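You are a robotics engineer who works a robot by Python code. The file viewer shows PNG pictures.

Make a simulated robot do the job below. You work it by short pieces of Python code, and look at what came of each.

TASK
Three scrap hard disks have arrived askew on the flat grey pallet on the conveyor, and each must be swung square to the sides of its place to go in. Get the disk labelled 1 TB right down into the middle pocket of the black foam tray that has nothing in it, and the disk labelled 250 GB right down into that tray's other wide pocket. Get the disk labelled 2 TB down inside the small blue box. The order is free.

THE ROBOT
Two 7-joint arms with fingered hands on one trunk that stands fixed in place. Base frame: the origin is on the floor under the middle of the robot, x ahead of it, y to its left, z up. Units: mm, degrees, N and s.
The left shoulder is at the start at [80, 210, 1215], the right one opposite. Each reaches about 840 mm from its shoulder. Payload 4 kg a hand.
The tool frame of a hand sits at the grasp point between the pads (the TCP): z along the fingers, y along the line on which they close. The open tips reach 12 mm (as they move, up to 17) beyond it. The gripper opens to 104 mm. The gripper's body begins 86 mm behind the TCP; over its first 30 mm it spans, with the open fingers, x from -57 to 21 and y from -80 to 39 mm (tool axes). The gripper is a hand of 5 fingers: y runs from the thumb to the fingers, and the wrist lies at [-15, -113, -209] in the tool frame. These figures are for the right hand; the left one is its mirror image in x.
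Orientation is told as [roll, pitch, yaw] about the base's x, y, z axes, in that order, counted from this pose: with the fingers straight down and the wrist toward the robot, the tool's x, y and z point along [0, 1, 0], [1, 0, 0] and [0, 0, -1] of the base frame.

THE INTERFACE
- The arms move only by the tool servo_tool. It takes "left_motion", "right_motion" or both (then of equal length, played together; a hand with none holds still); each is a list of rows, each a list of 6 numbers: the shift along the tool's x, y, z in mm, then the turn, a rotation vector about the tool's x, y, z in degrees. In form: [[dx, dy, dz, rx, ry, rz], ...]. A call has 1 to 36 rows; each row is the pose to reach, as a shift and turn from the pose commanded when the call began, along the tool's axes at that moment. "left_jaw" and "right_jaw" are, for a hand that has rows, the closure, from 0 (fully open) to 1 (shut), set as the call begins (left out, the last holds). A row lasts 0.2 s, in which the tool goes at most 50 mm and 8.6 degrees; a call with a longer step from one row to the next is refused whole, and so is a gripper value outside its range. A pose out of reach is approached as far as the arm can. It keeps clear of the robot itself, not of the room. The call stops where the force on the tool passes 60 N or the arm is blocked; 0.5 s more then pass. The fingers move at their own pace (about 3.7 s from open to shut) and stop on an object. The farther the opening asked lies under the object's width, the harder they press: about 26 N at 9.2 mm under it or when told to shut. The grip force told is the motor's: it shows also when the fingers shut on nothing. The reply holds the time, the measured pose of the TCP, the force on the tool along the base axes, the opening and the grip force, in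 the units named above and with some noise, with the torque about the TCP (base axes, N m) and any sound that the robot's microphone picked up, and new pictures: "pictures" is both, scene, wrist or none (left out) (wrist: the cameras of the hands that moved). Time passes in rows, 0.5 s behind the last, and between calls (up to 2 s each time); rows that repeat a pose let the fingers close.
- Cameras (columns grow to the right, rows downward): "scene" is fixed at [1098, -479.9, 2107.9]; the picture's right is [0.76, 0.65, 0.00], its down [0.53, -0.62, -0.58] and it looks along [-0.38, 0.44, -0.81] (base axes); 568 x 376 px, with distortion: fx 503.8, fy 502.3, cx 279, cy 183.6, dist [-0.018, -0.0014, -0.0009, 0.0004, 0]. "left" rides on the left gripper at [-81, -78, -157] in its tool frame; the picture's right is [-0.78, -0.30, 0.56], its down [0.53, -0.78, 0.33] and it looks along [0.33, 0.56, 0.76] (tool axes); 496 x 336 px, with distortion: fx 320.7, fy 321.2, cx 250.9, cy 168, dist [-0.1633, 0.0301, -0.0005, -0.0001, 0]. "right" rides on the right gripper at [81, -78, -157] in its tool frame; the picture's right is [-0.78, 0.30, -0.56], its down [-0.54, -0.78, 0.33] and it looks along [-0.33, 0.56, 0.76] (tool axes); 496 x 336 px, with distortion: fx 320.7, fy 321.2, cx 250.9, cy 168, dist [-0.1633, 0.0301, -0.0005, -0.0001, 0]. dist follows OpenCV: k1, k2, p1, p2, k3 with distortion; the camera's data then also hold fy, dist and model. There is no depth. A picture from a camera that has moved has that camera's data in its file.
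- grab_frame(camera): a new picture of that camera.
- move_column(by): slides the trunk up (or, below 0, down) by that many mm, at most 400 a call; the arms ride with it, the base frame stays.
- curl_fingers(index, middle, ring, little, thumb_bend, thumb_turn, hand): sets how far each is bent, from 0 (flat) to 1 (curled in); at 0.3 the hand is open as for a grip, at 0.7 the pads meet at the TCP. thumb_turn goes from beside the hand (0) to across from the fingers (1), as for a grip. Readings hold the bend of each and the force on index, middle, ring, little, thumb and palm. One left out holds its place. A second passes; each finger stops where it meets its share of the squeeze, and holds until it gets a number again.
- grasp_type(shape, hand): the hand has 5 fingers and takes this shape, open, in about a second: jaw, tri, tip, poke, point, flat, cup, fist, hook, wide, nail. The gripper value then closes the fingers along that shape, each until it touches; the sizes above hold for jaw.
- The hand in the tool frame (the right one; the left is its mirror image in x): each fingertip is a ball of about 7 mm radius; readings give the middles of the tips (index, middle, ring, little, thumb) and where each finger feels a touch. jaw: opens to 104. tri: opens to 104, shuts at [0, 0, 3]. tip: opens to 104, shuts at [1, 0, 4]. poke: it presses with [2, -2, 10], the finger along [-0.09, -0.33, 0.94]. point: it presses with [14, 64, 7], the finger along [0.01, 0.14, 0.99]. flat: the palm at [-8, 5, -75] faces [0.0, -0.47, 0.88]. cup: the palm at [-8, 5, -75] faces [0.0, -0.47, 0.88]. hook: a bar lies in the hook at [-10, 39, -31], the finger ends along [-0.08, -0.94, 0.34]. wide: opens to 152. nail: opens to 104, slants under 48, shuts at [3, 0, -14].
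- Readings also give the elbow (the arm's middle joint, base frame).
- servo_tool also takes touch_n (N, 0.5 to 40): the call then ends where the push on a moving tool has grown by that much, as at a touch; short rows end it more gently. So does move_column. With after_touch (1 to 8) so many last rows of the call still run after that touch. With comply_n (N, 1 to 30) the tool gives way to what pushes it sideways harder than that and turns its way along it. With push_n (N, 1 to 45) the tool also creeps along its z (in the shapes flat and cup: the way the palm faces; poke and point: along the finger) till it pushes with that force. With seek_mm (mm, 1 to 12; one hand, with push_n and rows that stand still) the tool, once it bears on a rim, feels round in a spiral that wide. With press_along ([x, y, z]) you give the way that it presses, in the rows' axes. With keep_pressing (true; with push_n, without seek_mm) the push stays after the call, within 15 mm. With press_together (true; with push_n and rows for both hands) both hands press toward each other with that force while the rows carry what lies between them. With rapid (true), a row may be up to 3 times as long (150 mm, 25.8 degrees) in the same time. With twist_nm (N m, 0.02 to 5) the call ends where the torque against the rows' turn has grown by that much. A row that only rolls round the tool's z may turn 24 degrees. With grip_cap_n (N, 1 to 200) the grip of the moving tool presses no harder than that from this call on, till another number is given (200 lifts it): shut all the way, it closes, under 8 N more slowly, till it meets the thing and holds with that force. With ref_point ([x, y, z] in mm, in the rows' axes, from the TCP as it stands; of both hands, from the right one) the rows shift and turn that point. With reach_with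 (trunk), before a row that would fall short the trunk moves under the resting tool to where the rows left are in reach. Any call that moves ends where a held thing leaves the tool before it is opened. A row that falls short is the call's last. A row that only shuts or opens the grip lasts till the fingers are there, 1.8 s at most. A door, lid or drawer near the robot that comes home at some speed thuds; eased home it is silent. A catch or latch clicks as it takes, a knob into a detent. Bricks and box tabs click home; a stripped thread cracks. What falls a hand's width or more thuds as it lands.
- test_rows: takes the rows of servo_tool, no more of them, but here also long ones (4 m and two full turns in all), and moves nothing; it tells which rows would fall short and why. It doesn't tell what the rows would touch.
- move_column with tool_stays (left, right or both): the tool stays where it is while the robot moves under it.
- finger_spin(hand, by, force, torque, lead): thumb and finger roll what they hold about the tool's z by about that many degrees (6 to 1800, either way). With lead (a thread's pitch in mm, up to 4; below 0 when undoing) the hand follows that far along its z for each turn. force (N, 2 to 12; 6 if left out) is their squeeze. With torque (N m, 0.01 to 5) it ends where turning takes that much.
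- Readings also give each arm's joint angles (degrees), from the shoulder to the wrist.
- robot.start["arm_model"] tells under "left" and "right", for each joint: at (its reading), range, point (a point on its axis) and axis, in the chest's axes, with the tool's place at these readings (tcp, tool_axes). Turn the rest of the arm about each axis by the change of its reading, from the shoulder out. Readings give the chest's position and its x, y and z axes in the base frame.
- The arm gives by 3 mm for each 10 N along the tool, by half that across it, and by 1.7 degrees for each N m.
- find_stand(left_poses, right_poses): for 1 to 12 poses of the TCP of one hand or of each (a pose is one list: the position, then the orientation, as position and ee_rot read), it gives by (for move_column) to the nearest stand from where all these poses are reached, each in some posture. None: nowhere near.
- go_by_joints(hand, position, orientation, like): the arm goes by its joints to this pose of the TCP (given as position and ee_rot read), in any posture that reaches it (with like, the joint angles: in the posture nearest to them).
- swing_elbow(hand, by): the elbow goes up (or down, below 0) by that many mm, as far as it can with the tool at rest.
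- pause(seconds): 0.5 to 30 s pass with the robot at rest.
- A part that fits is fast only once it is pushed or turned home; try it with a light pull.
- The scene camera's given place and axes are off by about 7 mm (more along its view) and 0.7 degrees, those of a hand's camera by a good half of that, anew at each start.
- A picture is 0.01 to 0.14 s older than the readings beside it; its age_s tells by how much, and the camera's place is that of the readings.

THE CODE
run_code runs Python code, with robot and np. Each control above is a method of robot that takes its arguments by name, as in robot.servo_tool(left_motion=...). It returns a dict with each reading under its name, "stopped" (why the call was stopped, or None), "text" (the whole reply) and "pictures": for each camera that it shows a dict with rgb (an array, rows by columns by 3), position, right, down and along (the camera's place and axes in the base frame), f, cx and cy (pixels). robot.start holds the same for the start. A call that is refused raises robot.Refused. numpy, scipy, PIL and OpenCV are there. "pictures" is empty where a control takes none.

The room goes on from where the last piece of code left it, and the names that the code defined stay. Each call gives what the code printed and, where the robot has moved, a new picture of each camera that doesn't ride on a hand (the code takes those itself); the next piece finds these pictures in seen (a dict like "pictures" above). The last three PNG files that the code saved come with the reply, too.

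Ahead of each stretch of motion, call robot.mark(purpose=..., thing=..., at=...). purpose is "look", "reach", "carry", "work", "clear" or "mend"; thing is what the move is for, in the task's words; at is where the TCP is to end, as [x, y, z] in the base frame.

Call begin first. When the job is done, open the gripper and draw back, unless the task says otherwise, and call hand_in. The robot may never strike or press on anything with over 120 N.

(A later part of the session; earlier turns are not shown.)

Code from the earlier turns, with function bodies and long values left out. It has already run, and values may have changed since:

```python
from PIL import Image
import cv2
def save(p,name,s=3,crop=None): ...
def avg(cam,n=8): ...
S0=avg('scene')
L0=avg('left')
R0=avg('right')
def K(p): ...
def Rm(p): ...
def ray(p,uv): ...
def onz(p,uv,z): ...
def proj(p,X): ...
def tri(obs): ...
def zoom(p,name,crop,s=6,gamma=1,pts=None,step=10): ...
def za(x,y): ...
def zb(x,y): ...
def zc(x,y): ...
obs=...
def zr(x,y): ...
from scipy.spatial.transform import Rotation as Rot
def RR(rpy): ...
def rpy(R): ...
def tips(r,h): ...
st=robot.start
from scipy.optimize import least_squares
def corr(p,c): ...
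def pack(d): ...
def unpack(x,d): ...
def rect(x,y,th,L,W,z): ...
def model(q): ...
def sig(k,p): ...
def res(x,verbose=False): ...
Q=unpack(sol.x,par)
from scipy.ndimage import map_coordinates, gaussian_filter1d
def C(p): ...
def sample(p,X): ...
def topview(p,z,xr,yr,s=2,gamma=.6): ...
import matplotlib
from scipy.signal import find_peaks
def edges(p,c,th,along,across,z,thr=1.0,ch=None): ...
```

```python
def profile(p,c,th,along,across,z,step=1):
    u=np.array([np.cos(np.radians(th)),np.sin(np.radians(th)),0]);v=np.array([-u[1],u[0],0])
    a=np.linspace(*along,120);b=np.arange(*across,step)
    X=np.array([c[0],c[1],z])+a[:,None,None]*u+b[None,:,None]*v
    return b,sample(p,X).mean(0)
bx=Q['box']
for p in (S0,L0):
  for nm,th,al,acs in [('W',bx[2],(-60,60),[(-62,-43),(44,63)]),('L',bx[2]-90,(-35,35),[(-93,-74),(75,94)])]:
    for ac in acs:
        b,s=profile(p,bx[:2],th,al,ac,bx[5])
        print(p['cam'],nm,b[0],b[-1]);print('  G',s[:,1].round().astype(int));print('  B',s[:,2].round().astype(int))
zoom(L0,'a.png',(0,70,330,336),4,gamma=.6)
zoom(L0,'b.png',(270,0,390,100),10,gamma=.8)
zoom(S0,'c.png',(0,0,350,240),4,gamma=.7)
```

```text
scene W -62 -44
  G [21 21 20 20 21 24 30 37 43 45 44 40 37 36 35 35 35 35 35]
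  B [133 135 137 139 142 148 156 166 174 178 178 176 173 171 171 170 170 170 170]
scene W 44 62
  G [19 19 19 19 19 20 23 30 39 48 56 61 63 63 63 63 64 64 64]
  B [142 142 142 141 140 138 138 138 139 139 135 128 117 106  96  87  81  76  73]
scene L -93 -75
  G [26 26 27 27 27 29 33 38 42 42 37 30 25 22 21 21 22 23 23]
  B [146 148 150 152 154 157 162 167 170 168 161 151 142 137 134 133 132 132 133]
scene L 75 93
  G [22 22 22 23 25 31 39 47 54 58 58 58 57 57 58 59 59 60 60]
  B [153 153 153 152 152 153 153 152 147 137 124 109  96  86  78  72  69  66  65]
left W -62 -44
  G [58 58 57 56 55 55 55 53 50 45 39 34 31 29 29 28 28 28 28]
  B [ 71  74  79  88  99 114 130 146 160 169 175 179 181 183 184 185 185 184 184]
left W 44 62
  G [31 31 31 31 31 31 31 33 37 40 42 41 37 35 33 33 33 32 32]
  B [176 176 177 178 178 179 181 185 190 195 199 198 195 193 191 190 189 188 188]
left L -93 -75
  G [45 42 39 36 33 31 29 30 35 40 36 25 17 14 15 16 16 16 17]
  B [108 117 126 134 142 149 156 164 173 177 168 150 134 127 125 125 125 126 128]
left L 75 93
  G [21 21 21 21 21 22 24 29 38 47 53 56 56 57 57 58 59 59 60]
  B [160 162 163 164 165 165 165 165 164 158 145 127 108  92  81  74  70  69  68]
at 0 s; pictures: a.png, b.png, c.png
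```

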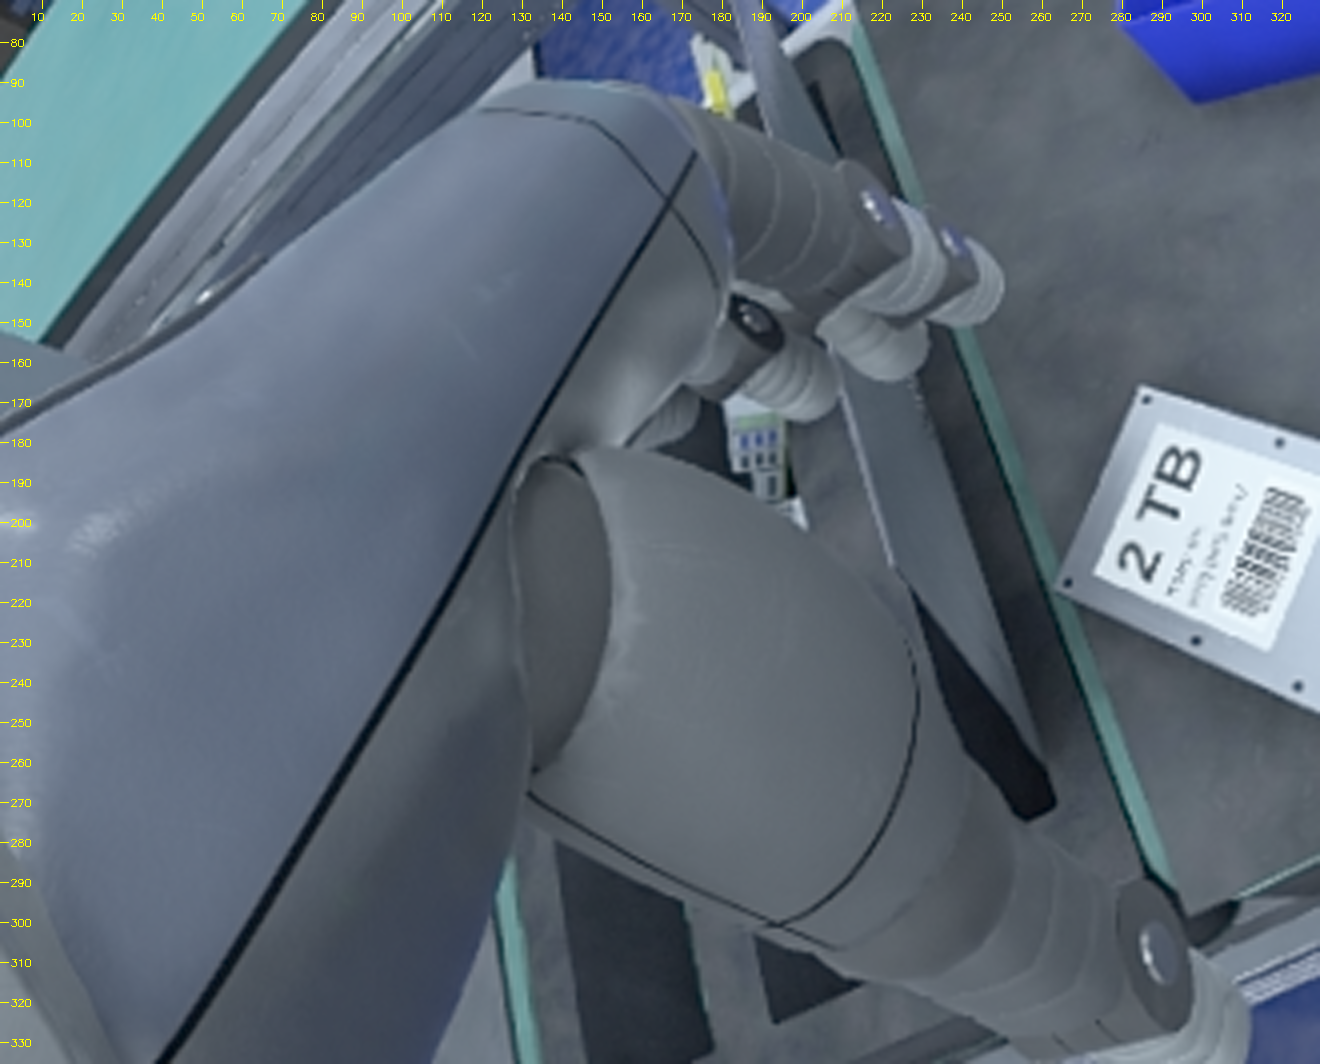

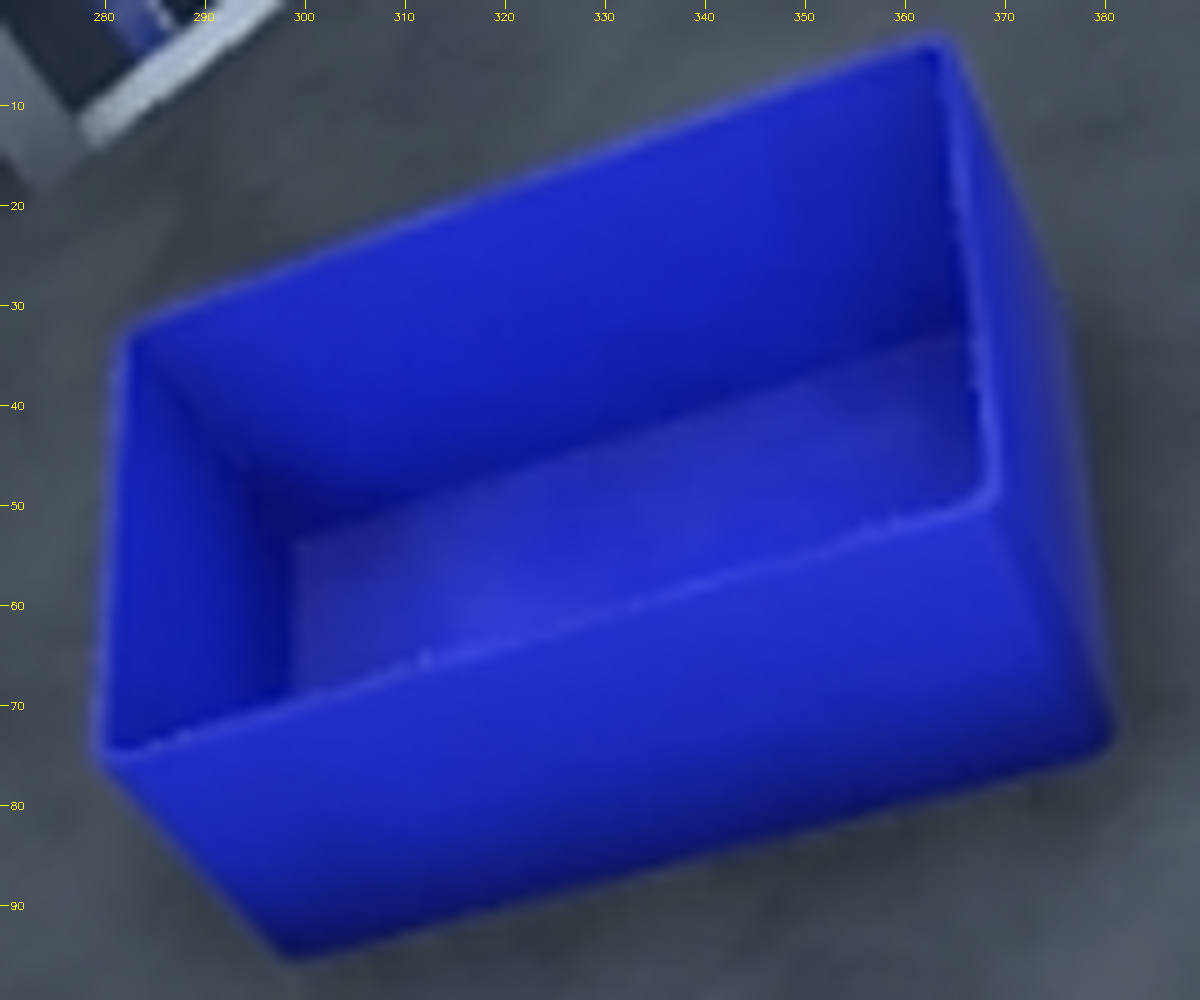

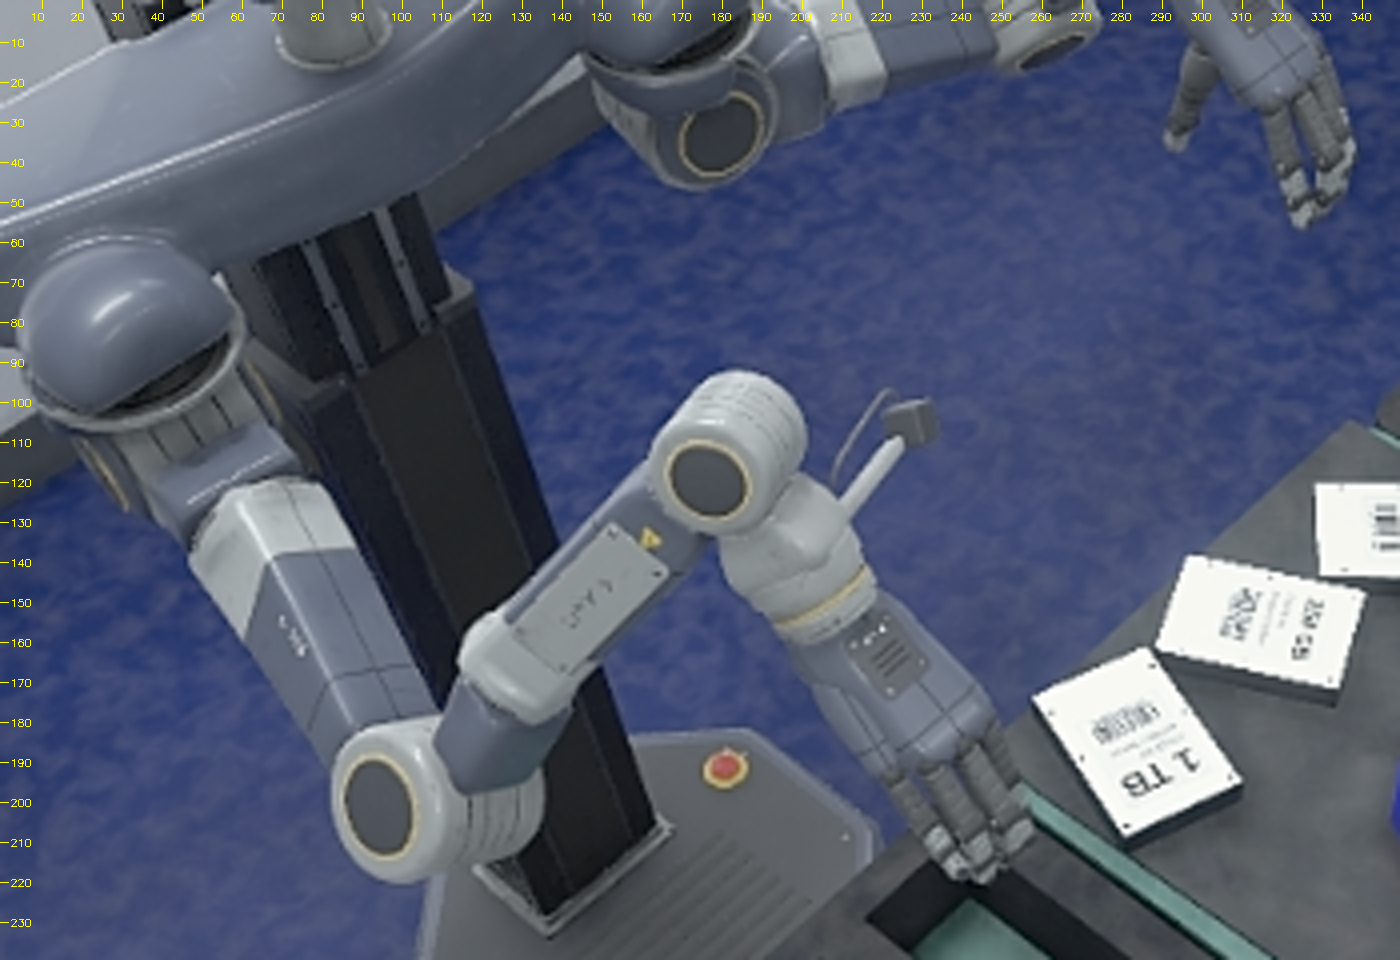

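```python
print('panel corner',tri([(C(S0),np.array([340+128/6-.5,40+247/6-.5])),(C(L0),np.array([890/4-.5,70+565/4-.5]))]))
print('panel far corner',onz(C(S0),np.array([340+803/6-.5,40+622/6-.5]),1052))
from scipy.interpolate import CubicSpline, PchipInterpolator
cmd={h:(np.array(st[h+'_position'],float),RR([0,0,0])) for h in('left','right')}
last=st
def path(h,wps,vmax=38,wmax=6.5,n=None,start=None):
    p0,R0_=start or cmd[h]
    P=[np.zeros(6)]
    for p,o in wps:
        R=RR(o) if np.shape(o)==(3,) else o
        P.append(np.r_[R0_.T@(np.array(p,float)-p0),Rot.from_matrix(R0_.T@R).as_rotvec(degrees=True)])
    P=np.array(P); W=P.copy(); W[:,:3]=P[:,:3]@R0_.T
    cost=lambda A:np.maximum(np.linalg.norm(np.diff(A[:,:3],axis=0),axis=1)/vmax,np.linalg.norm(np.diff(A[:,3:],axis=0),axis=1)/wmax)+1e-7
    s=np.r_[0,np.cumsum(cost(W))]
    D=PchipInterpolator(s,W)(np.linspace(0,s[-1],400)); s2=np.r_[0,np.cumsum(cost(D))]
    n=n or max(2,int(np.ceil(s2[-1]))+2)
    w=np.ones(n); 
    if n>=4: w[0]=w[-1]=.35;w[1]=w[-2]=.75
    t=np.cumsum(w)/w.sum()*s2[-1]
    rows=np.stack([np.interp(t,s2,D[:,i]) for i in range(6)],1); rows[:,:3]=rows[:,:3]@R0_
    return rows
def show(r,hs):
    print('t',r.get('clock'),'stopped:',r['stopped'],[l for l in r['text'].split('\n') if not l.startswith(('left_','right_','clock','chest','trunk'))])
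    for h in hs:
        for k in ['position','ee_rot','wrist_force','wrist_torque','opening','grip_force','bend','finger forces','fingertips','joint angles','elbow']: print(' ',h,k,r.get(h+'_'+k))
        for k in r:
            if k.startswith(h+'_') and k not in st: print(' ',k,r[k])
def run(rows,quiet=False,**kw):
    global last
    r=robot.servo_tool(**{h+'_motion':np.round(v,3).tolist() for h,v in rows.items()},**kw)
    for h,v in rows.items():
        p,R=cmd[h]
        if r['stopped']: cmd[h]=(np.array(r[h+'_position'],float),RR(r[h+'_ee_rot']))
        else: cmd[h]=(p+R@v[-1][:3],R@Rot.from_rotvec(v[-1][3:],degrees=True).as_matrix())
    last=r
    if not quiet: show(r,rows.keys())
    return r
def go(h,wps,vmax=38,wmax=6.5,hold=0,**kw):
    rows=path(h,wps,vmax,wmax); rows=np.vstack([rows]+[rows[-1:]]*hold)
    return run({h:rows},**kw)
def test(h,wps):
    p0,R0_=cmd[h]
    rows=[np.r_[R0_.T@(np.array(p,float)-p0),Rot.from_matrix(R0_.T@(RR(o) if np.shape(o)==(3,) else o)).as_rotvec(degrees=True)].tolist() for p,o in wps]
    print(robot.test_rows(**{h+'_motion':rows})['text'])
def uv_(th): u=np.array([np.cos(np.radians(th)),np.sin(np.radians(th)),0]);return u,np.array([-u[1],u[0],0])
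test('left',[([536,316,960],[0,0,25]),([536,316,852],[0,0,25]),([536,316,930],[0,0,25]),([600,-18,900],[0,0,0]),([600,-18,750],[0,0,0]),([600,-18,920],[0,0,0]),([526,165,920],[0,0,-20]),([526,165,852],[0,0,-20]),([600,-160,900],[0,0,0]),([600,-160,750],[0,0,0])])
test('right',[([535,191,960],[0,0,-20]),([535,191,852],[0,0,-20]),([620,-132,900],[0,0,0]),([620,-132,750],[0,0,0])])
```

```text
panel corner (array([ 534.28378828,  533.15090377, 1046.210116  ]), [array([ 0.3, -0.2]), array([ 0.8, -0.1])])
panel far corner [ 913.649314    526.45149896 1052.        ]
every row is in reach
left fingertips at the last pose, as now bent (base frame): [[657.0, -166.0, 747.0], [658.0, -149.0, 746.0], [659.0, -132.0, 750.0], [656.0, -117.0, 769.0], [540.0, -160.0, 748.0]]
every row is in reach
right fingertips at the last pose, as now bent (base frame): [[677.0, -127.0, 749.0], [678.0, -144.0, 748.0], [678.0, -161.0, 752.0], [676.0, -176.0, 771.0], [560.0, -133.0, 750.0]]
at 0 s; pictures: scene
```

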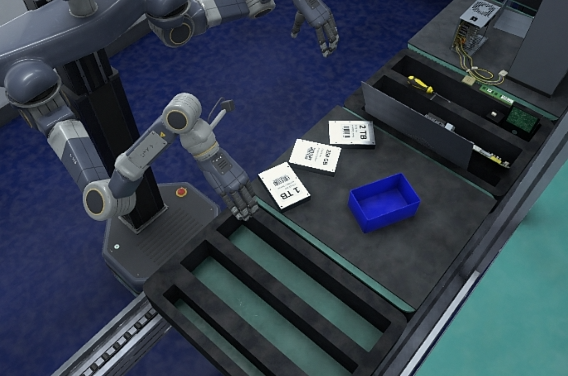

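```python
robot.mark(purpose='reach',thing='disk labelled 250 GB',at=[536,316,852])
r=robot.grasp_type(shape='wide',hand='left')
r=go('left',[([536,316,935],[0,0,24.9])])
def snap(cam,n=8):
    p=avg(cam,n);p['cam']=cam;return p
L1=snap('left');S1=snap('scene')
zoom(L1,'a.png',(0,0,496,336),3,gamma=.6,step=20,pts=proj(C(L1),[v for k,v in model(Q).items() if k[:2] in('1_','25','1b')]))
zoom(S1,'b.png',(250,60,370,180),9,gamma=.7,pts=proj(C(S1),tips(r,'left')))
```

```text
t 4.0 stopped: None ["left joints allow a turn about the tool's z of: [190.0, -140.0]"]
  left position [536.1, 316.0, 933.3]
  left ee_rot [0.1, 0.1, 25.0]
  left wrist_force [-0.4, -0.3, 0.5]
  left wrist_torque [0.03, -0.01, -0.02]
  left opening 152.1
  left grip_force 0.0
  left bend [0.14, 0.16, 0.13, 0.01, 0.0, 1.0]
  left finger forces [0.1, 0.1, 0.1, 0.0, 0.0, 0.0]
  left fingertips [[-5.5, 83.7, -14.6], [10.5, 83.0, -12.7], [27.3, 83.3, -17.4], [45.3, 76.1, -36.6], [-0.7, -84.1, -14.8]]
  left joint angles [61.0, 59.0, -77.7, 99.2, 30.2, -83.3, 53.3]
  left elbow [186.2, 440.0, 1056.1]
at 4 s; pictures: scene, a.png, b.png
```

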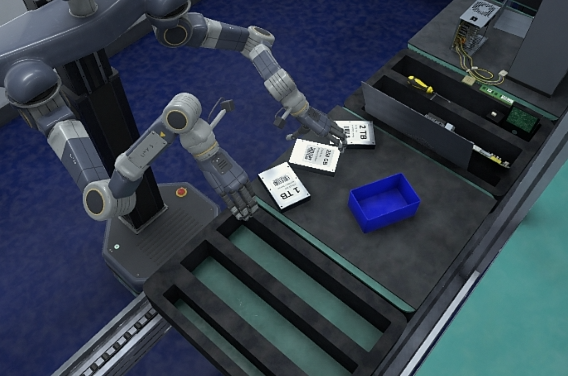

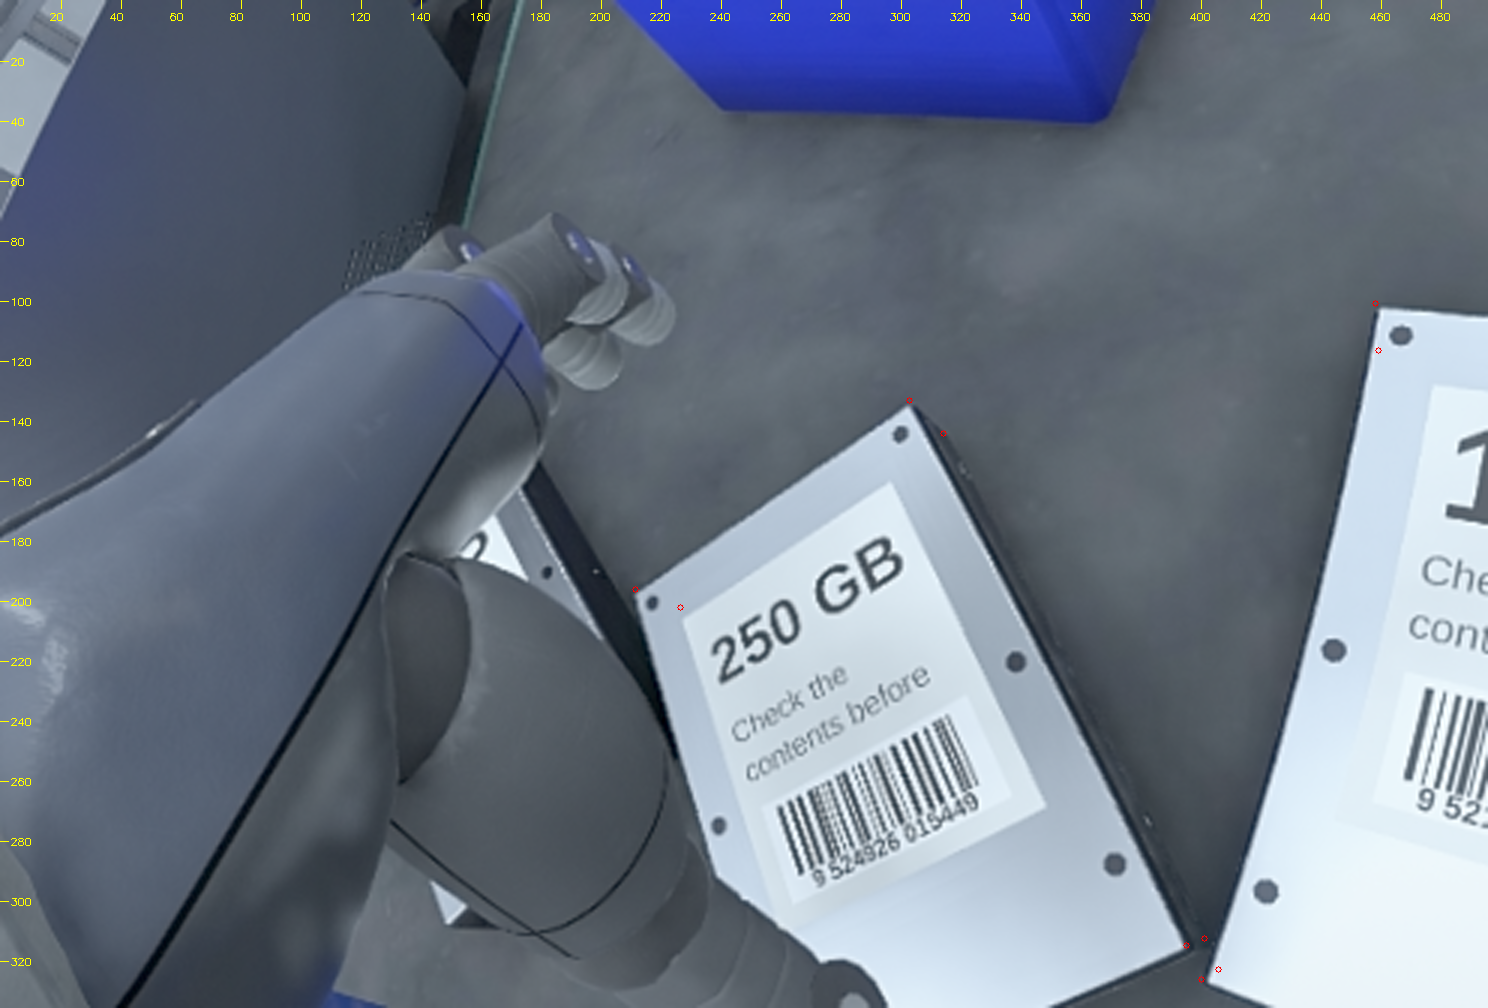

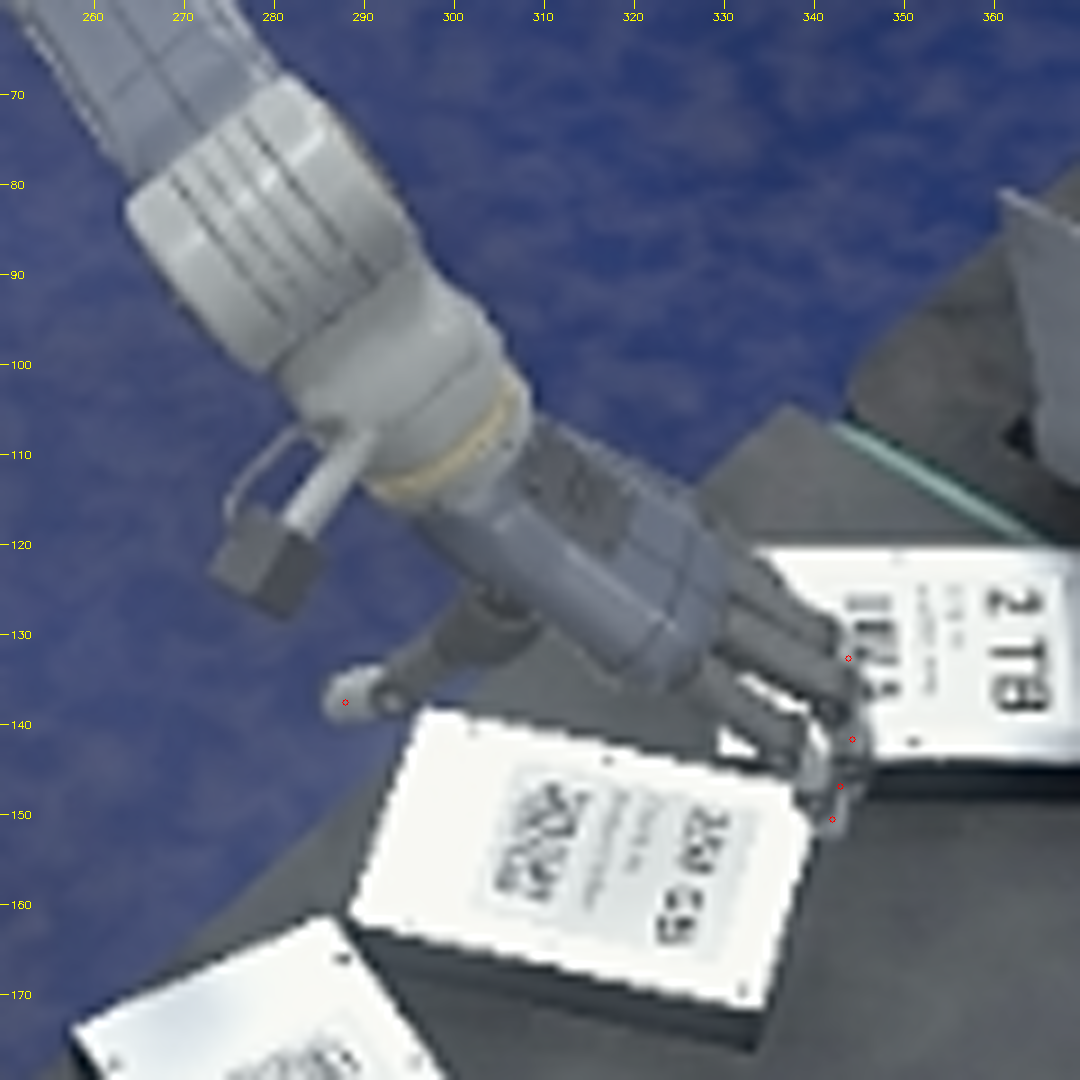

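```python
def toolpose(n=10,h='left'):
    return np.array(last[h+'_position']),RR(last[h+'_ee_rot'])
def ontool(p,uv,h,x=0):
    P,R=toolpose(h=h);c=C(p);o=R.T@(c['position']-P);d=R.T@ray(c,uv);return o+d*(x-o[0])/d[0]
for nm,(x,y),xx in [('tip',(348,696),0),('IP',(389,697),-8),('MCP',(462,640),0),('base',(510,598),0),('idx PIP',(790,762),-14),('idx DIP',(812,806),-13),('idx tip',(832,822),-6)]:
    print(nm,ontool(S1,np.array([250+x/9-.5,60+y/9-.5]),'left',xx).round(1))
for nm,(x,y),xx in [('IP',(852,1003),-8),('PIP',(578,243),-15),('DIP',(632,267),-13)]:
    print(nm,ontool(L1,np.array([x/3-.5,y/3-.5]),'left',xx).round(1))
for nm,(x,y),xx in [('jaw IP',(1155,952),-8),('PIP',(875,205),-15),('DIP',(955,242),-13)]:
    print(nm,ontool(L1,np.array([x/4-.5,70+y/4-.5]),'left',xx).round(1))
zoom(L1,'a.png',(270,120,420,336),7,gamma=.45)
zoom(L1,'b.png',(150,140,260,260),10,gamma=.45)
d=Q['d250']
for nm,th,al,ac in [('right',d[2],(-60,60),(-66,-42)),('left',d[2],(35,65),(42,60)),('far',d[2]-90,(-30,30),(66,82)),('near',d[2]-90,(28,45),(-82,-66))]:
    b,s=profile(L1,d[:2],th,al,ac,877.2,.5);print(nm,[(float(x),int(y)) for x,y in zip(b,s[:,1])])
d=Q['d1'];b,s=profile(L1,d[:2],d[2],(-50,50),(44,60),877.2,.5);print('1 left',[(float(x),int(y)) for x,y in zip(b,s[:,1])])
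print(C(L1)['position'])
```

```text
tip [  0.  -83.4 -17.4]
IP [ -8.  -67.2 -31.1]
MCP [  0.  -45.1 -57.7]
base [  0.  -29.9 -82.9]
idx PIP [-14.   68.2 -48.7]
idx DIP [-13.   77.1 -28. ]
idx tip [ -6.   83.7 -13.6]
IP [ -8.  -65.2 -28.3]
PIP [-15.   71.7 -49.6]
DIP [-13.   84.3 -27.1]
jaw IP [ -8.  -54.2 -16.1]
PIP [-15.   47.5 -34.8]
DIP [-13.   57.1  -8.6]
right [(-66.0, 44), (-65.5, 43), (-65.0, 43), (-64.5, 43), (-64.0, 43), (-63.5, 42), (-63.0, 42), (-62.5, 42), (-62.0, 42), (-61.5, 41), (-61.0, 41), (-60.5, 40), (-60.0, 40), (-59.5, 39), (-59.0, 38), (-58.5, 37), (-58.0, 36), (-57.5, 35), (-57.0, 34), (-56.5, 33), (-56.0, 32), (-55.5, 32), (-55.0, 31), (-54.5, 29), (-54.0, 28), (-53.5, 26), (-53.0, 26), (-52.5, 28), (-52.0, 31), (-51.5, 28), (-51.0, 19), (-50.5, 16), (-50.0, 36), (-49.5, 90), (-49.0, 148), (-48.5, 163), (-48.0, 155), (-47.5, 151), (-47.0, 150), (-46.5, 149), (-46.0, 146), (-45.5, 143), (-45.0, 142), (-44.5, 141), (-44.0, 140), (-43.5, 140), (-43.0, 141), (-42.5, 142)]
left [(42.0, 155), (42.5, 154), (43.0, 152), (43.5, 150), (44.0, 148), (44.5, 146), (45.0, 146), (45.5, 145), (46.0, 146), (46.5, 147), (47.0, 149), (47.5, 152), (48.0, 155), (48.5, 157), (49.0, 153), (49.5, 136), (50.0, 105), (50.5, 68), (51.0, 35), (51.5, 15), (52.0, 7), (52.5, 6), (53.0, 6), (53.5, 6), (54.0, 6), (54.5, 6), (55.0, 7), (55.5, 7), (56.0, 9), (56.5, 11), (57.0, 13), (57.5, 15), (58.0, 17), (58.5, 18), (59.0, 20), (59.5, 22)]
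far [(66.0, 167), (66.5, 167), (67.0, 167), (67.5, 167), (68.0, 167), (68.5, 168), (69.0, 169), (69.5, 171), (70.0, 170), (70.5, 160), (71.0, 133), (71.5, 96), (72.0, 64), (72.5, 49), (73.0, 45), (73.5, 47), (74.0, 49), (74.5, 49), (75.0, 50), (75.5, 50), (76.0, 50), (76.5, 51), (77.0, 51), (77.5, 51), (78.0, 51), (78.5, 51), (79.0, 52), (79.5, 52), (80.0, 52), (80.5, 52), (81.0, 52), (81.5, 52)]
near [(-82.0, 8), (-81.5, 11), (-81.0, 13), (-80.5, 16), (-80.0, 19), (-79.5, 22), (-79.0, 25), (-78.5, 27), (-78.0, 30), (-77.5, 32), (-77.0, 34), (-76.5, 35), (-76.0, 35), (-75.5, 37), (-75.0, 38), (-74.5, 27), (-74.0, 27), (-73.5, 75), (-73.0, 160), (-72.5, 192), (-72.0, 190), (-71.5, 188), (-71.0, 186), (-70.5, 185), (-70.0, 184), (-69.5, 183), (-69.0, 183), (-68.5, 183), (-68.0, 183), (-67.5, 182), (-67.0, 181), (-66.5, 181)]
1 left [(44.0, 206), (44.5, 206), (45.0, 207), (45.5, 209), (46.0, 211), (46.5, 211), (47.0, 211), (47.5, 213), (48.0, 209), (48.5, 151), (49.0, 61), (49.5, 24), (50.0, 30), (50.5, 34), (51.0, 34), (51.5, 34), (52.0, 35), (52.5, 36), (53.0, 37), (53.5, 38), (54.0, 39), (54.5, 40), (55.0, 41), (55.5, 41), (56.0, 42), (56.5, 43), (57.0, 43), (57.5, 44), (58.0, 44), (58.5, 45), (59.0, 45), (59.5, 45)]
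[ 498.42495956  214.73502684 1085.76236429]
at 4 s; pictures: a.png, b.png
```

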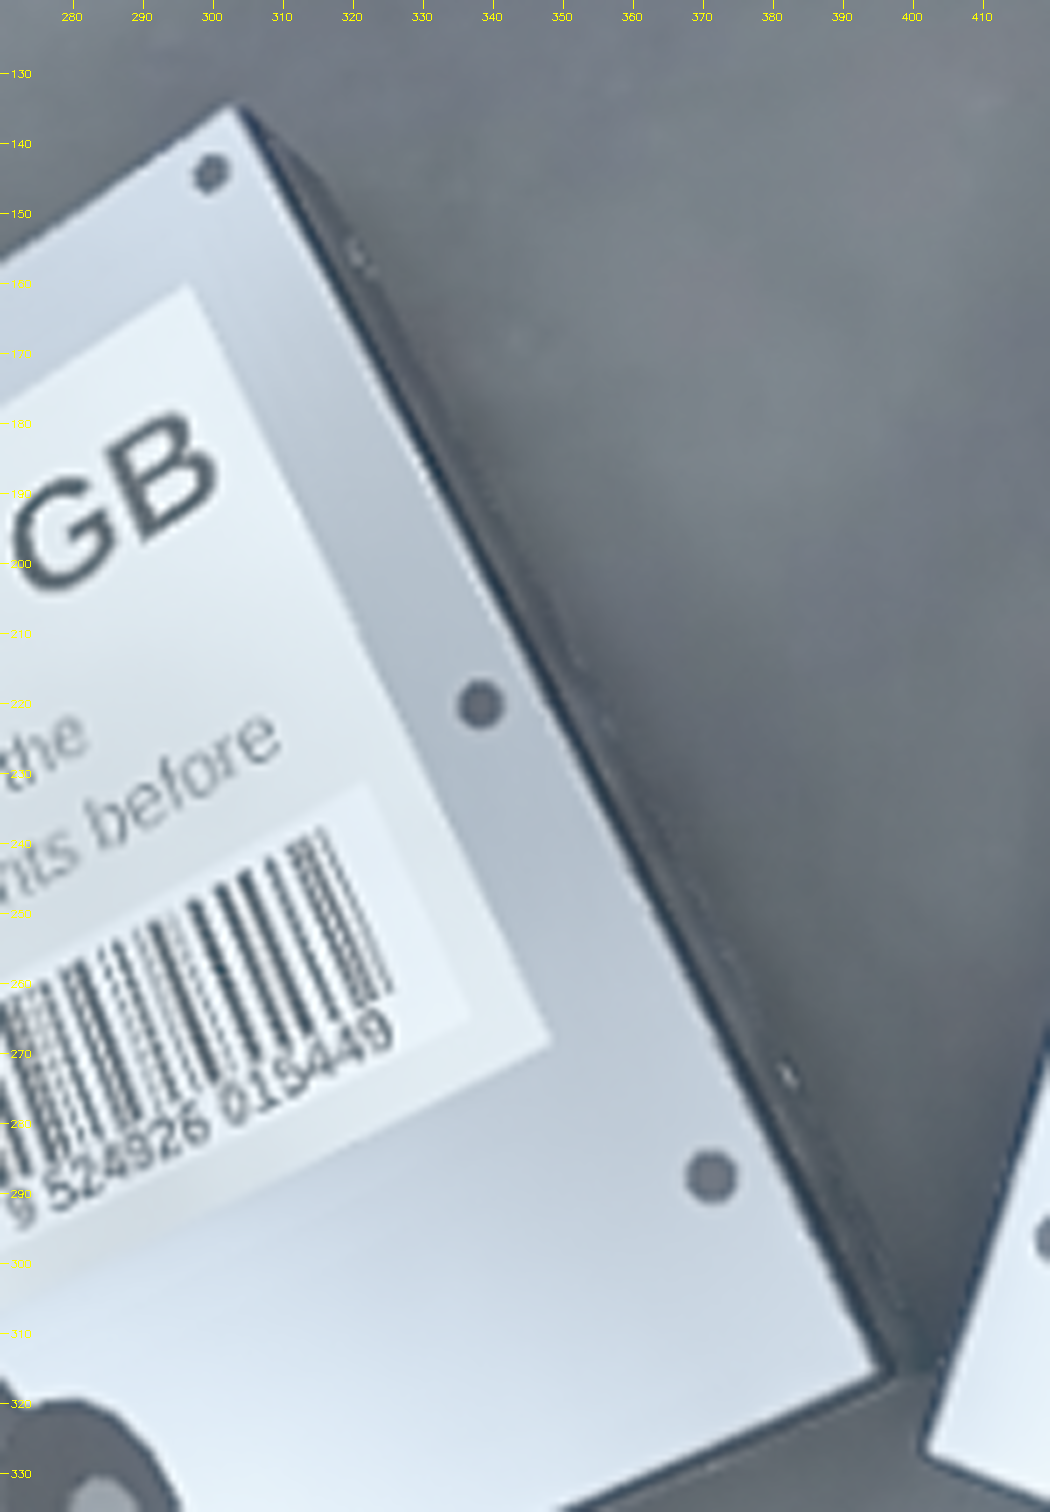

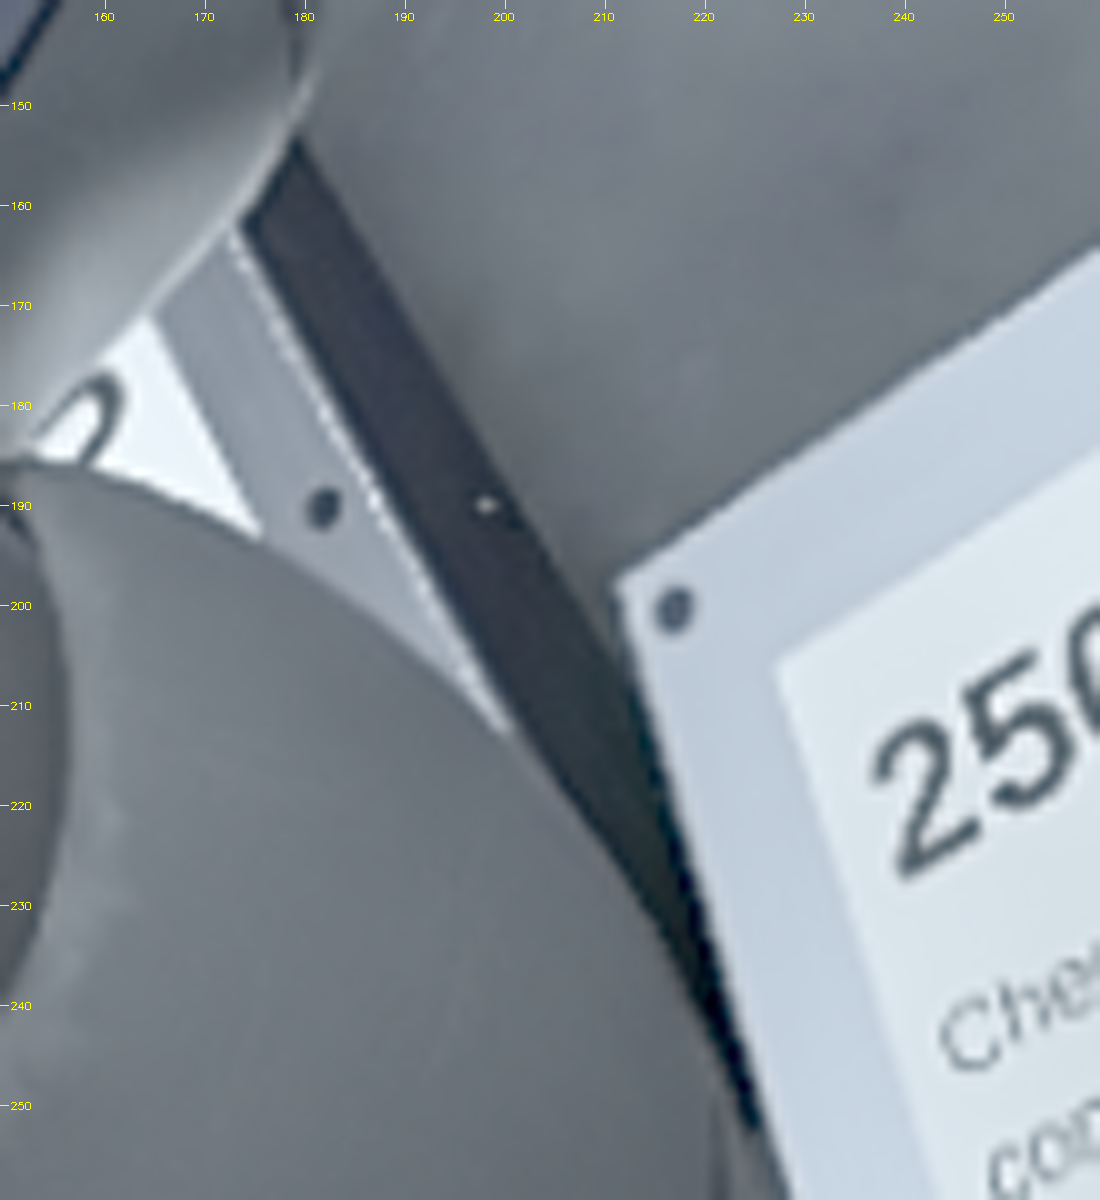

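```python
def blob(p,uv,rad=4,dark=True):
    im=p['rgb'].mean(-1);uv=np.array(uv,float)
    for _ in range(5):
        x0,y0=int(round(uv[0])),int(round(uv[1]));n=int(rad)+2
        ys,xs=np.mgrid[y0-n:y0+n+1,x0-n:x0+n+1];w=im[ys,xs];d=np.hypot(xs-uv[0],ys-uv[1])
        bg=np.median(w[(d>rad-.8)&(d<rad+.5)]);a=(bg-w) if dark else (w-bg)
        a=a*(d<rad);a=np.clip(a-.3*a.max(),0,None)
        uv=np.array([(a*xs).sum(),(a*ys).sum()])/a.sum()
    return uv
z3=lambda x,y:np.array([x/3-.5,y/3-.5])
scr={ # lid screws: name -> obs
'250_sFL':[(L0,blob(L0,zb(491,864),2.5)),(L1,blob(L1,z3(653,602),3.6))],
'250_sFR':[(L0,blob(L0,zb(650,638),2.5)),(L1,blob(L1,z3(901,434),4))],
'250_sML':[(L0,blob(L0,zb(670,978),2.5)),(L1,blob(L1,z3(719,826),4))],
'250_sMR':[(L0,blob(L0,zb(841,735),2.5)),(L1,blob(L1,z3(1016,662),5))],
'250_sNL':[(L0,blob(L0,zb(811,1071),2.5))],
'250_sNR':[(L0,blob(L0,zb(989,813),2.7)),(L1,blob(L1,z3(1115,864),5.5))],
'1_sFL':[(L0,blob(L0,zb(978,425),2.5)),(L1,blob(L1,z3(1401,335),5.5))],
'1_sML':[(L0,blob(L0,zb(1045,619),2.5)),(L1,blob(L1,z3(1334,650),6))],
'1_sNL':[(L0,blob(L0,zb(1092,770),2.7)),(L1,blob(L1,z3(1266,891),6))],
'1_sFR':[(R0,zr(16,802))],
'2_sMR':[(L0,blob(L0,zb(349,903),2.4)),(L1,blob(L1,z3(547,572),3))],
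'2_sFR':[(L0,blob(L0,zb(183,850),2.2))],'2_sFL':[(L0,blob(L0,zb(85,1078),2.2))],'2_sML':[(L0,blob(L0,zb(245,1151),2.4))],
'2_sNL':[(L0,blob(L0,zb(372,1208),2.4))],'2_sNR':[(L0,blob(L0,zb(481,946),2.4))],
# side screws
'250_tFR':[(L1,np.array([270+360/7-.5,120+256/7-.5]))],'250_tNR':[(L1,np.array([270+788/7-.5,120+1075/7-.5]))],
'2_tMR':[(L1,np.array([150+487/10-.5,140+505/10-.5]))],
'1_tFL':[(L0,np.array([380+509/8-.5,60+298/8-.5]))],'1_tML':[(L0,np.array([380+597/8-.5,60+561/8-.5]))],'1_tNL':[(L0,np.array([380+659/8-.5,60+768/8-.5]))],
'250_tML':[(L0,np.array([380+34/8-.5,60+1143/8-.5]))],'250_tNL':[(L0,np.array([380+217/8-.5,60+1266/8-.5]))],
}
obs.update(scr)
obs['250_TR'].append((L1,np.array([270+235/7-.5,120+102/7-.5])))
obs['250_BR'].append((L1,np.array([270+881/7-.5,120+1372/7-.5])))
obs['1_BL'].append((L1,np.array([270+925/7-.5,120+1452/7-.5])))
obs['250_TL'].append((L1,np.array([150+612/10-.5,140+582/10-.5])))
obs['1_TL'].append((L1,z3(1380,308)))
obs['250b_TR'].append((L1,np.array([270+316/7-.5,120+178/7-.5])))
par={k:v.copy() for k,v in Q.items()};par.update(ls=[67,0,-49,44.5],ts=[57,-3,-45,50.8,19],inset=[1.],zp=[853.])
_m0=model
def model(q):
    X=_m0(q);L,W,T=q['dsz'];zt=q['zt'][0];ins=q['inset'][0]
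    for n in ['2','250','1']:
        d=q['d'+n];u,v=uv_(d[2]);c=np.array([d[0],d[1],zt])
        for k,vv in rect(*d,L+2*ins,W+2*ins,zt-T).items(): X[n+'b_'+k]=vv
        for i,a in enumerate('FMN'):
            for s,b in [(1,'L'),(-1,'R')]:
                X[f'{n}_s{a}{b}']=c+u*q['ls'][i]+s*v*q['ls'][3]
                X[f'{n}_t{a}{b}']=c+u*q['ts'][i]+s*v*q['ts'][3]-[0,0,q['ts'][4]]
    for i in '1234': X['bxb'+i][2]=q['zp'][0]
    return X
def sig(k,p):
    if k[:4] in('left','righ'): return 1 if p['cam']=='scene' else 2.
    if k.startswith('bxb'): return 2.
    if k.startswith('bx'): return .9
    if '_s' in k: return .25
    return .5
extra=[(S1,tips(last,'left')[4],np.array([250+347/9-.5,60+697/9-.5])),(S1,tips(last,'left')[0],np.array([250+830/9-.5,60+819/9-.5]))]
def res(x,verbose=False):
    q=unpack(x,par);X=model(q);r=[];cache={}
    for k,o in obs.items():
        for p,uv in o:
            if id(p) not in cache: cache[id(p)]=corr(p,q[p['cam']])
            e=proj(cache[id(p)],X[k])[0]-uv;r+=list(e/sig(k,p))
            if verbose and abs(e).max()>.45: print(k,p['cam'],e.round(1),end='; ')
    for p,Xe,uv in extra: r+=list((proj(corr(p,q[p['cam']]),Xe)[0]-uv)/1.)
    r+=list(q['scene']/[5,5,9,.5,.5,.5])+list(q['left']/[3,3,4,.3,.3,.3])+list(q['right']/[3,3,4,.3,.3,.3])+list(q['toff']/1.5)
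    return np.array(r)
def fit():
    global Q
    sol=least_squares(res,pack(par),loss='soft_l1',f_scale=2)
    Q=unpack(sol.x,par);SD=unpack(np.sqrt(np.diag(np.linalg.inv(sol.jac.T@sol.jac))),par)
    for k in Q: print(k,Q[k].round(2),SD[k].round(2))
    res(sol.x,True)
fit()
```

```text
scene [ 0.94  2.48 -1.16  0.22  0.67  0.2 ] [3.54 3.75 3.59 0.15 0.14 0.15]
left [-2.05  2.8   7.15  0.35  0.03  0.02] [0.98 1.24 1.61 0.1  0.07 0.12]
right [-3.74 -0.41  1.05  0.17  0.15  0.  ] [1.45 1.34 1.71 0.19 0.19 0.14]
d2 [559.78 478.27  40.09] [0.9  0.8  0.19]
d250 [529.85 328.06  25.09] [0.94 0.82 0.15]
d1 [530.14 177.8  -19.86] [1.13 0.86 0.15]
dsz [144.56  99.52  23.02] [0.35 0.3  0.71]
zt [877.5] [1.71]
box [795.27 309.35  63.19 167.54 106.94 927.51] [1.32 1.09 0.45 1.36 1.48 2.07]
tray [  -0.03  471.8  1009.33   46.73  -54.03  -96.78 -195.07  843.62  747.87] [0.16 1.82 1.82 0.96 1.2  1.22 1.47 2.47 2.89]
toff [-0.1   0.14 -0.93] [0.79 1.07 1.32]
ls [ 65.85  -3.24 -51.72  44.08] [0.21 0.17 0.19 0.09]
ts [ 56.44  -3.46 -44.72  51.16  17.22] [0.86 0.85 0.42 0.31 1.27]
inset [0.3] [0.26]
zp [853.3] [3.51]
2_TL left [-0.2  0.5]; 2_BR left [-0.7 -0.2]; 2_BL left [-0.8  0.2]; 250_TL scene [-0.5  0.3]; 250_TR left [-0.5  0.2]; 1_TL left [-0.5 -0.3]; 1_BL left [-0.7  0.3]; bx1 left [ 0.3 -0.5]; bx2 left [0.2 0.5]; bx4 right [-0.5 -0.1]; 1_TR right [-0.5  0.2]; Ab_fr right [-0.5 -0.2]; bxb4 right [ 0.7 -0.2]; bxb1 scene [-0.2  0.9]; bxb1 left [-0.1  0.8]; bxb2 left [-0.8  0.1]; bxb3 scene [ 0.8 -0.9]; left0 left [0.1 0.7]; right1 right [-0.7 -0.7]; left1 left [0.3 0.8]; left2 left [-0.2  0.6]; 1_tNL left [-0.3 -0.7];
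at 4 s; pictures: none, as the robot has not moved
```

```python
AM=st['arm_model']
def fk(h,q,r=None):
    r=r or last;m=AM[h];R=np.eye(3);t=np.zeros(3);pts=[];ax=[]
    for i in range(7):
        p=R@np.array(m['point'][i])+t;a=R@np.array(m['axis'][i]);a/=np.linalg.norm(a);pts.append(p);ax.append(a)
        Ri=Rot.from_rotvec(a*np.radians(q[i]-m['at'][i])).as_matrix();R=Ri@R;t=Ri@(t-p)+p
    Cx=np.array(r['chest axes']).T;c=np.array(r['chest position'])
    return Cx@(R@np.array(m['tcp'])+t)+c,Cx@R@np.array(m['tool_axes']).T,np.array(pts)@Cx.T+c,np.array(ax)@Cx.T
def simq(h,wps,q=None,start=None):
    q=np.array(last[h+'_joint angles'] if q is None else q,float);s=start or cmd[h];rg=np.array(AM[h]['range'])
    for p,o in wps:
        R=RR(o) if np.shape(o)==(3,) else o
        for row in path(h,[(p,R)],start=s):
            pt=s[0]+s[1]@row[:3];Rt=s[1]@Rot.from_rotvec(row[3:],degrees=True).as_matrix()
            for _ in range(4):
                P,Rc,pts,ax=fk(h,q);e=np.r_[(pt-P)/300,Rot.from_matrix(Rt@Rc.T).as_rotvec()]
                J=np.vstack([np.cross(ax,P-pts).T/300,ax.T]);Ji=J.T@np.linalg.inv(J@J.T+1e-3*np.eye(6))
                x=(q-rg.mean(1))/(np.ptp(rg,axis=1)/2)
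                q=np.clip(q+np.degrees(Ji@e+(np.eye(7)-Ji@J)@(-.05*x**5)),rg[:,0],rg[:,1])
        s=(np.array(p,float),R);P,Rc,pts,ax=fk(h,q)
        print(h,np.round(p),'q',q.round(),'err',round(np.linalg.norm(P-p),1),'elbow',pts[3].round(),'wrist',pts[5].round())
print(fk('left',last['left_joint angles'])[0])
simq('left',[([542,334,867],[0,0,-65]),([542,334,930],[0,0,-65]),([540,150,1000],[0,-90,0]),([542,173,920],[0,0,-110]),([542,173,867],[0,0,-110]),([540,150,1000],[0,-90,0]),([525,449,867],[0,0,-50])])
simq('right',[([543,119,1025],[0,0,0]),([600,-3,940],[0,0,90]),([600,-3,822],[0,0,90]),([600,-146,822],[0,0,90])])
def test2(wl,wr):
    o={}
    for h,wps in(('left',wl),('right',wr)):
        p0,R0_=cmd[h];o[h+'_motion']=[np.r_[R0_.T@(np.array(p,float)-p0),Rot.from_matrix(R0_.T@(RR(q) if np.shape(q)==(3,) else q)).as_rotvec(degrees=True)].tolist() for p,q in wps]
    print(robot.test_rows(**o)['text'])
test2([([542,334,867],[0,0,-65]),([542,334,930],[0,0,-65]),([540,150,1000],[0,-90,0]),([540,150,1000],[0,-90,0]),([540,150,1000],[0,-90,0]),([480,170,1000],[0,-90,0]),([480,250,1000],[0,-90,0]),([480,250,1000],[0,-90,0])],
      [([588,-62,1141],[0,0,0])]*2+[([543,119,1110],[0,0,0]),([543,119,1060],[0,0,0]),([543,119,1025],[0,0,0]),([543,119,1025],[0,0,0]),([600,-3,940],[0,0,90]),([600,-3,822],[0,0,90])])
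```

```text
[533.28844166 315.9632178  934.57646388]
left [542 334 867] q [ 57.  63. -74.  58.  94. -76. -73.] err 0.0 elbow [ 207.  445. 1075.] wrist [ 508.  443. 1076.]
left [542 334 930] q [ 58.  69. -71.  62.  96. -81. -67.] err 0.0 elbow [ 210.  456. 1099.] wrist [ 508.  443. 1139.]
left [ 540  150 1000] q [  95.  -36.  -61.   85.  124.  -63. -152.] err 0.0 elbow [ 79.  27. 975.] wrist [331. 165. 886.]
left [542 173 920] q [ 31.  71. -70.  50.  99. -95. -92.] err 0.0 elbow [ 311.  371. 1108.] wrist [ 595.  275. 1129.]
left [542 173 867] q [ 30.  67. -72.  46.  98. -90. -98.] err 0.0 elbow [ 308.  362. 1089.] wrist [ 595.  275. 1076.]
left [ 540  150 1000] q [  90.  -30.  -63.   85.  132.  -58. -156.] err 0.0 elbow [ 62.  51. 960.] wrist [331. 165. 886.]
left [525 449 867] q [ 59.  56. -44.  50.  71. -86. -76.] err 0.0 elbow [ 193.  422. 1033.] wrist [ 463.  546. 1076.]
right [ 543  119 1025] q [-14.  71. -56.  70.  23. -98.  61.] err 0.0 elbow [ 357. -159. 1107.] wrist [ 430.  104. 1234.]
right [600  -3 940] q [  7.  70. -52.  42.  82. -81. -65.] err 0.0 elbow [ 354. -257. 1099.] wrist [ 615. -117. 1149.]
right [600  -3 822] q [  2.  62. -53.  28.  82. -71. -79.] err 0.0 elbow [ 340. -234. 1064.] wrist [ 615. -117. 1031.]
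right [ 600 -146  822] q [ 18.  61. -53.  31.  82. -80. -90.] err 0.0 elbow [ 319. -306. 1058.] wrist [ 615. -260. 1031.]
every row is in reach
left fingertips at the last pose, as now bent (base frame): [[464.0, 244.0, 1083.0], [466.0, 261.0, 1083.0], [462.0, 278.0, 1083.0], [443.0, 295.0, 1076.0], [464.0, 250.0, 916.0]]
right fingertips at the last pose, as now bent (base frame): [[593.0, 54.0, 821.0], [610.0, 55.0, 820.0], [627.0, 55.0, 824.0], [642.0, 53.0, 843.0], [599.0, -63.0, 822.0]]
at 4 s; pictures: scene
```

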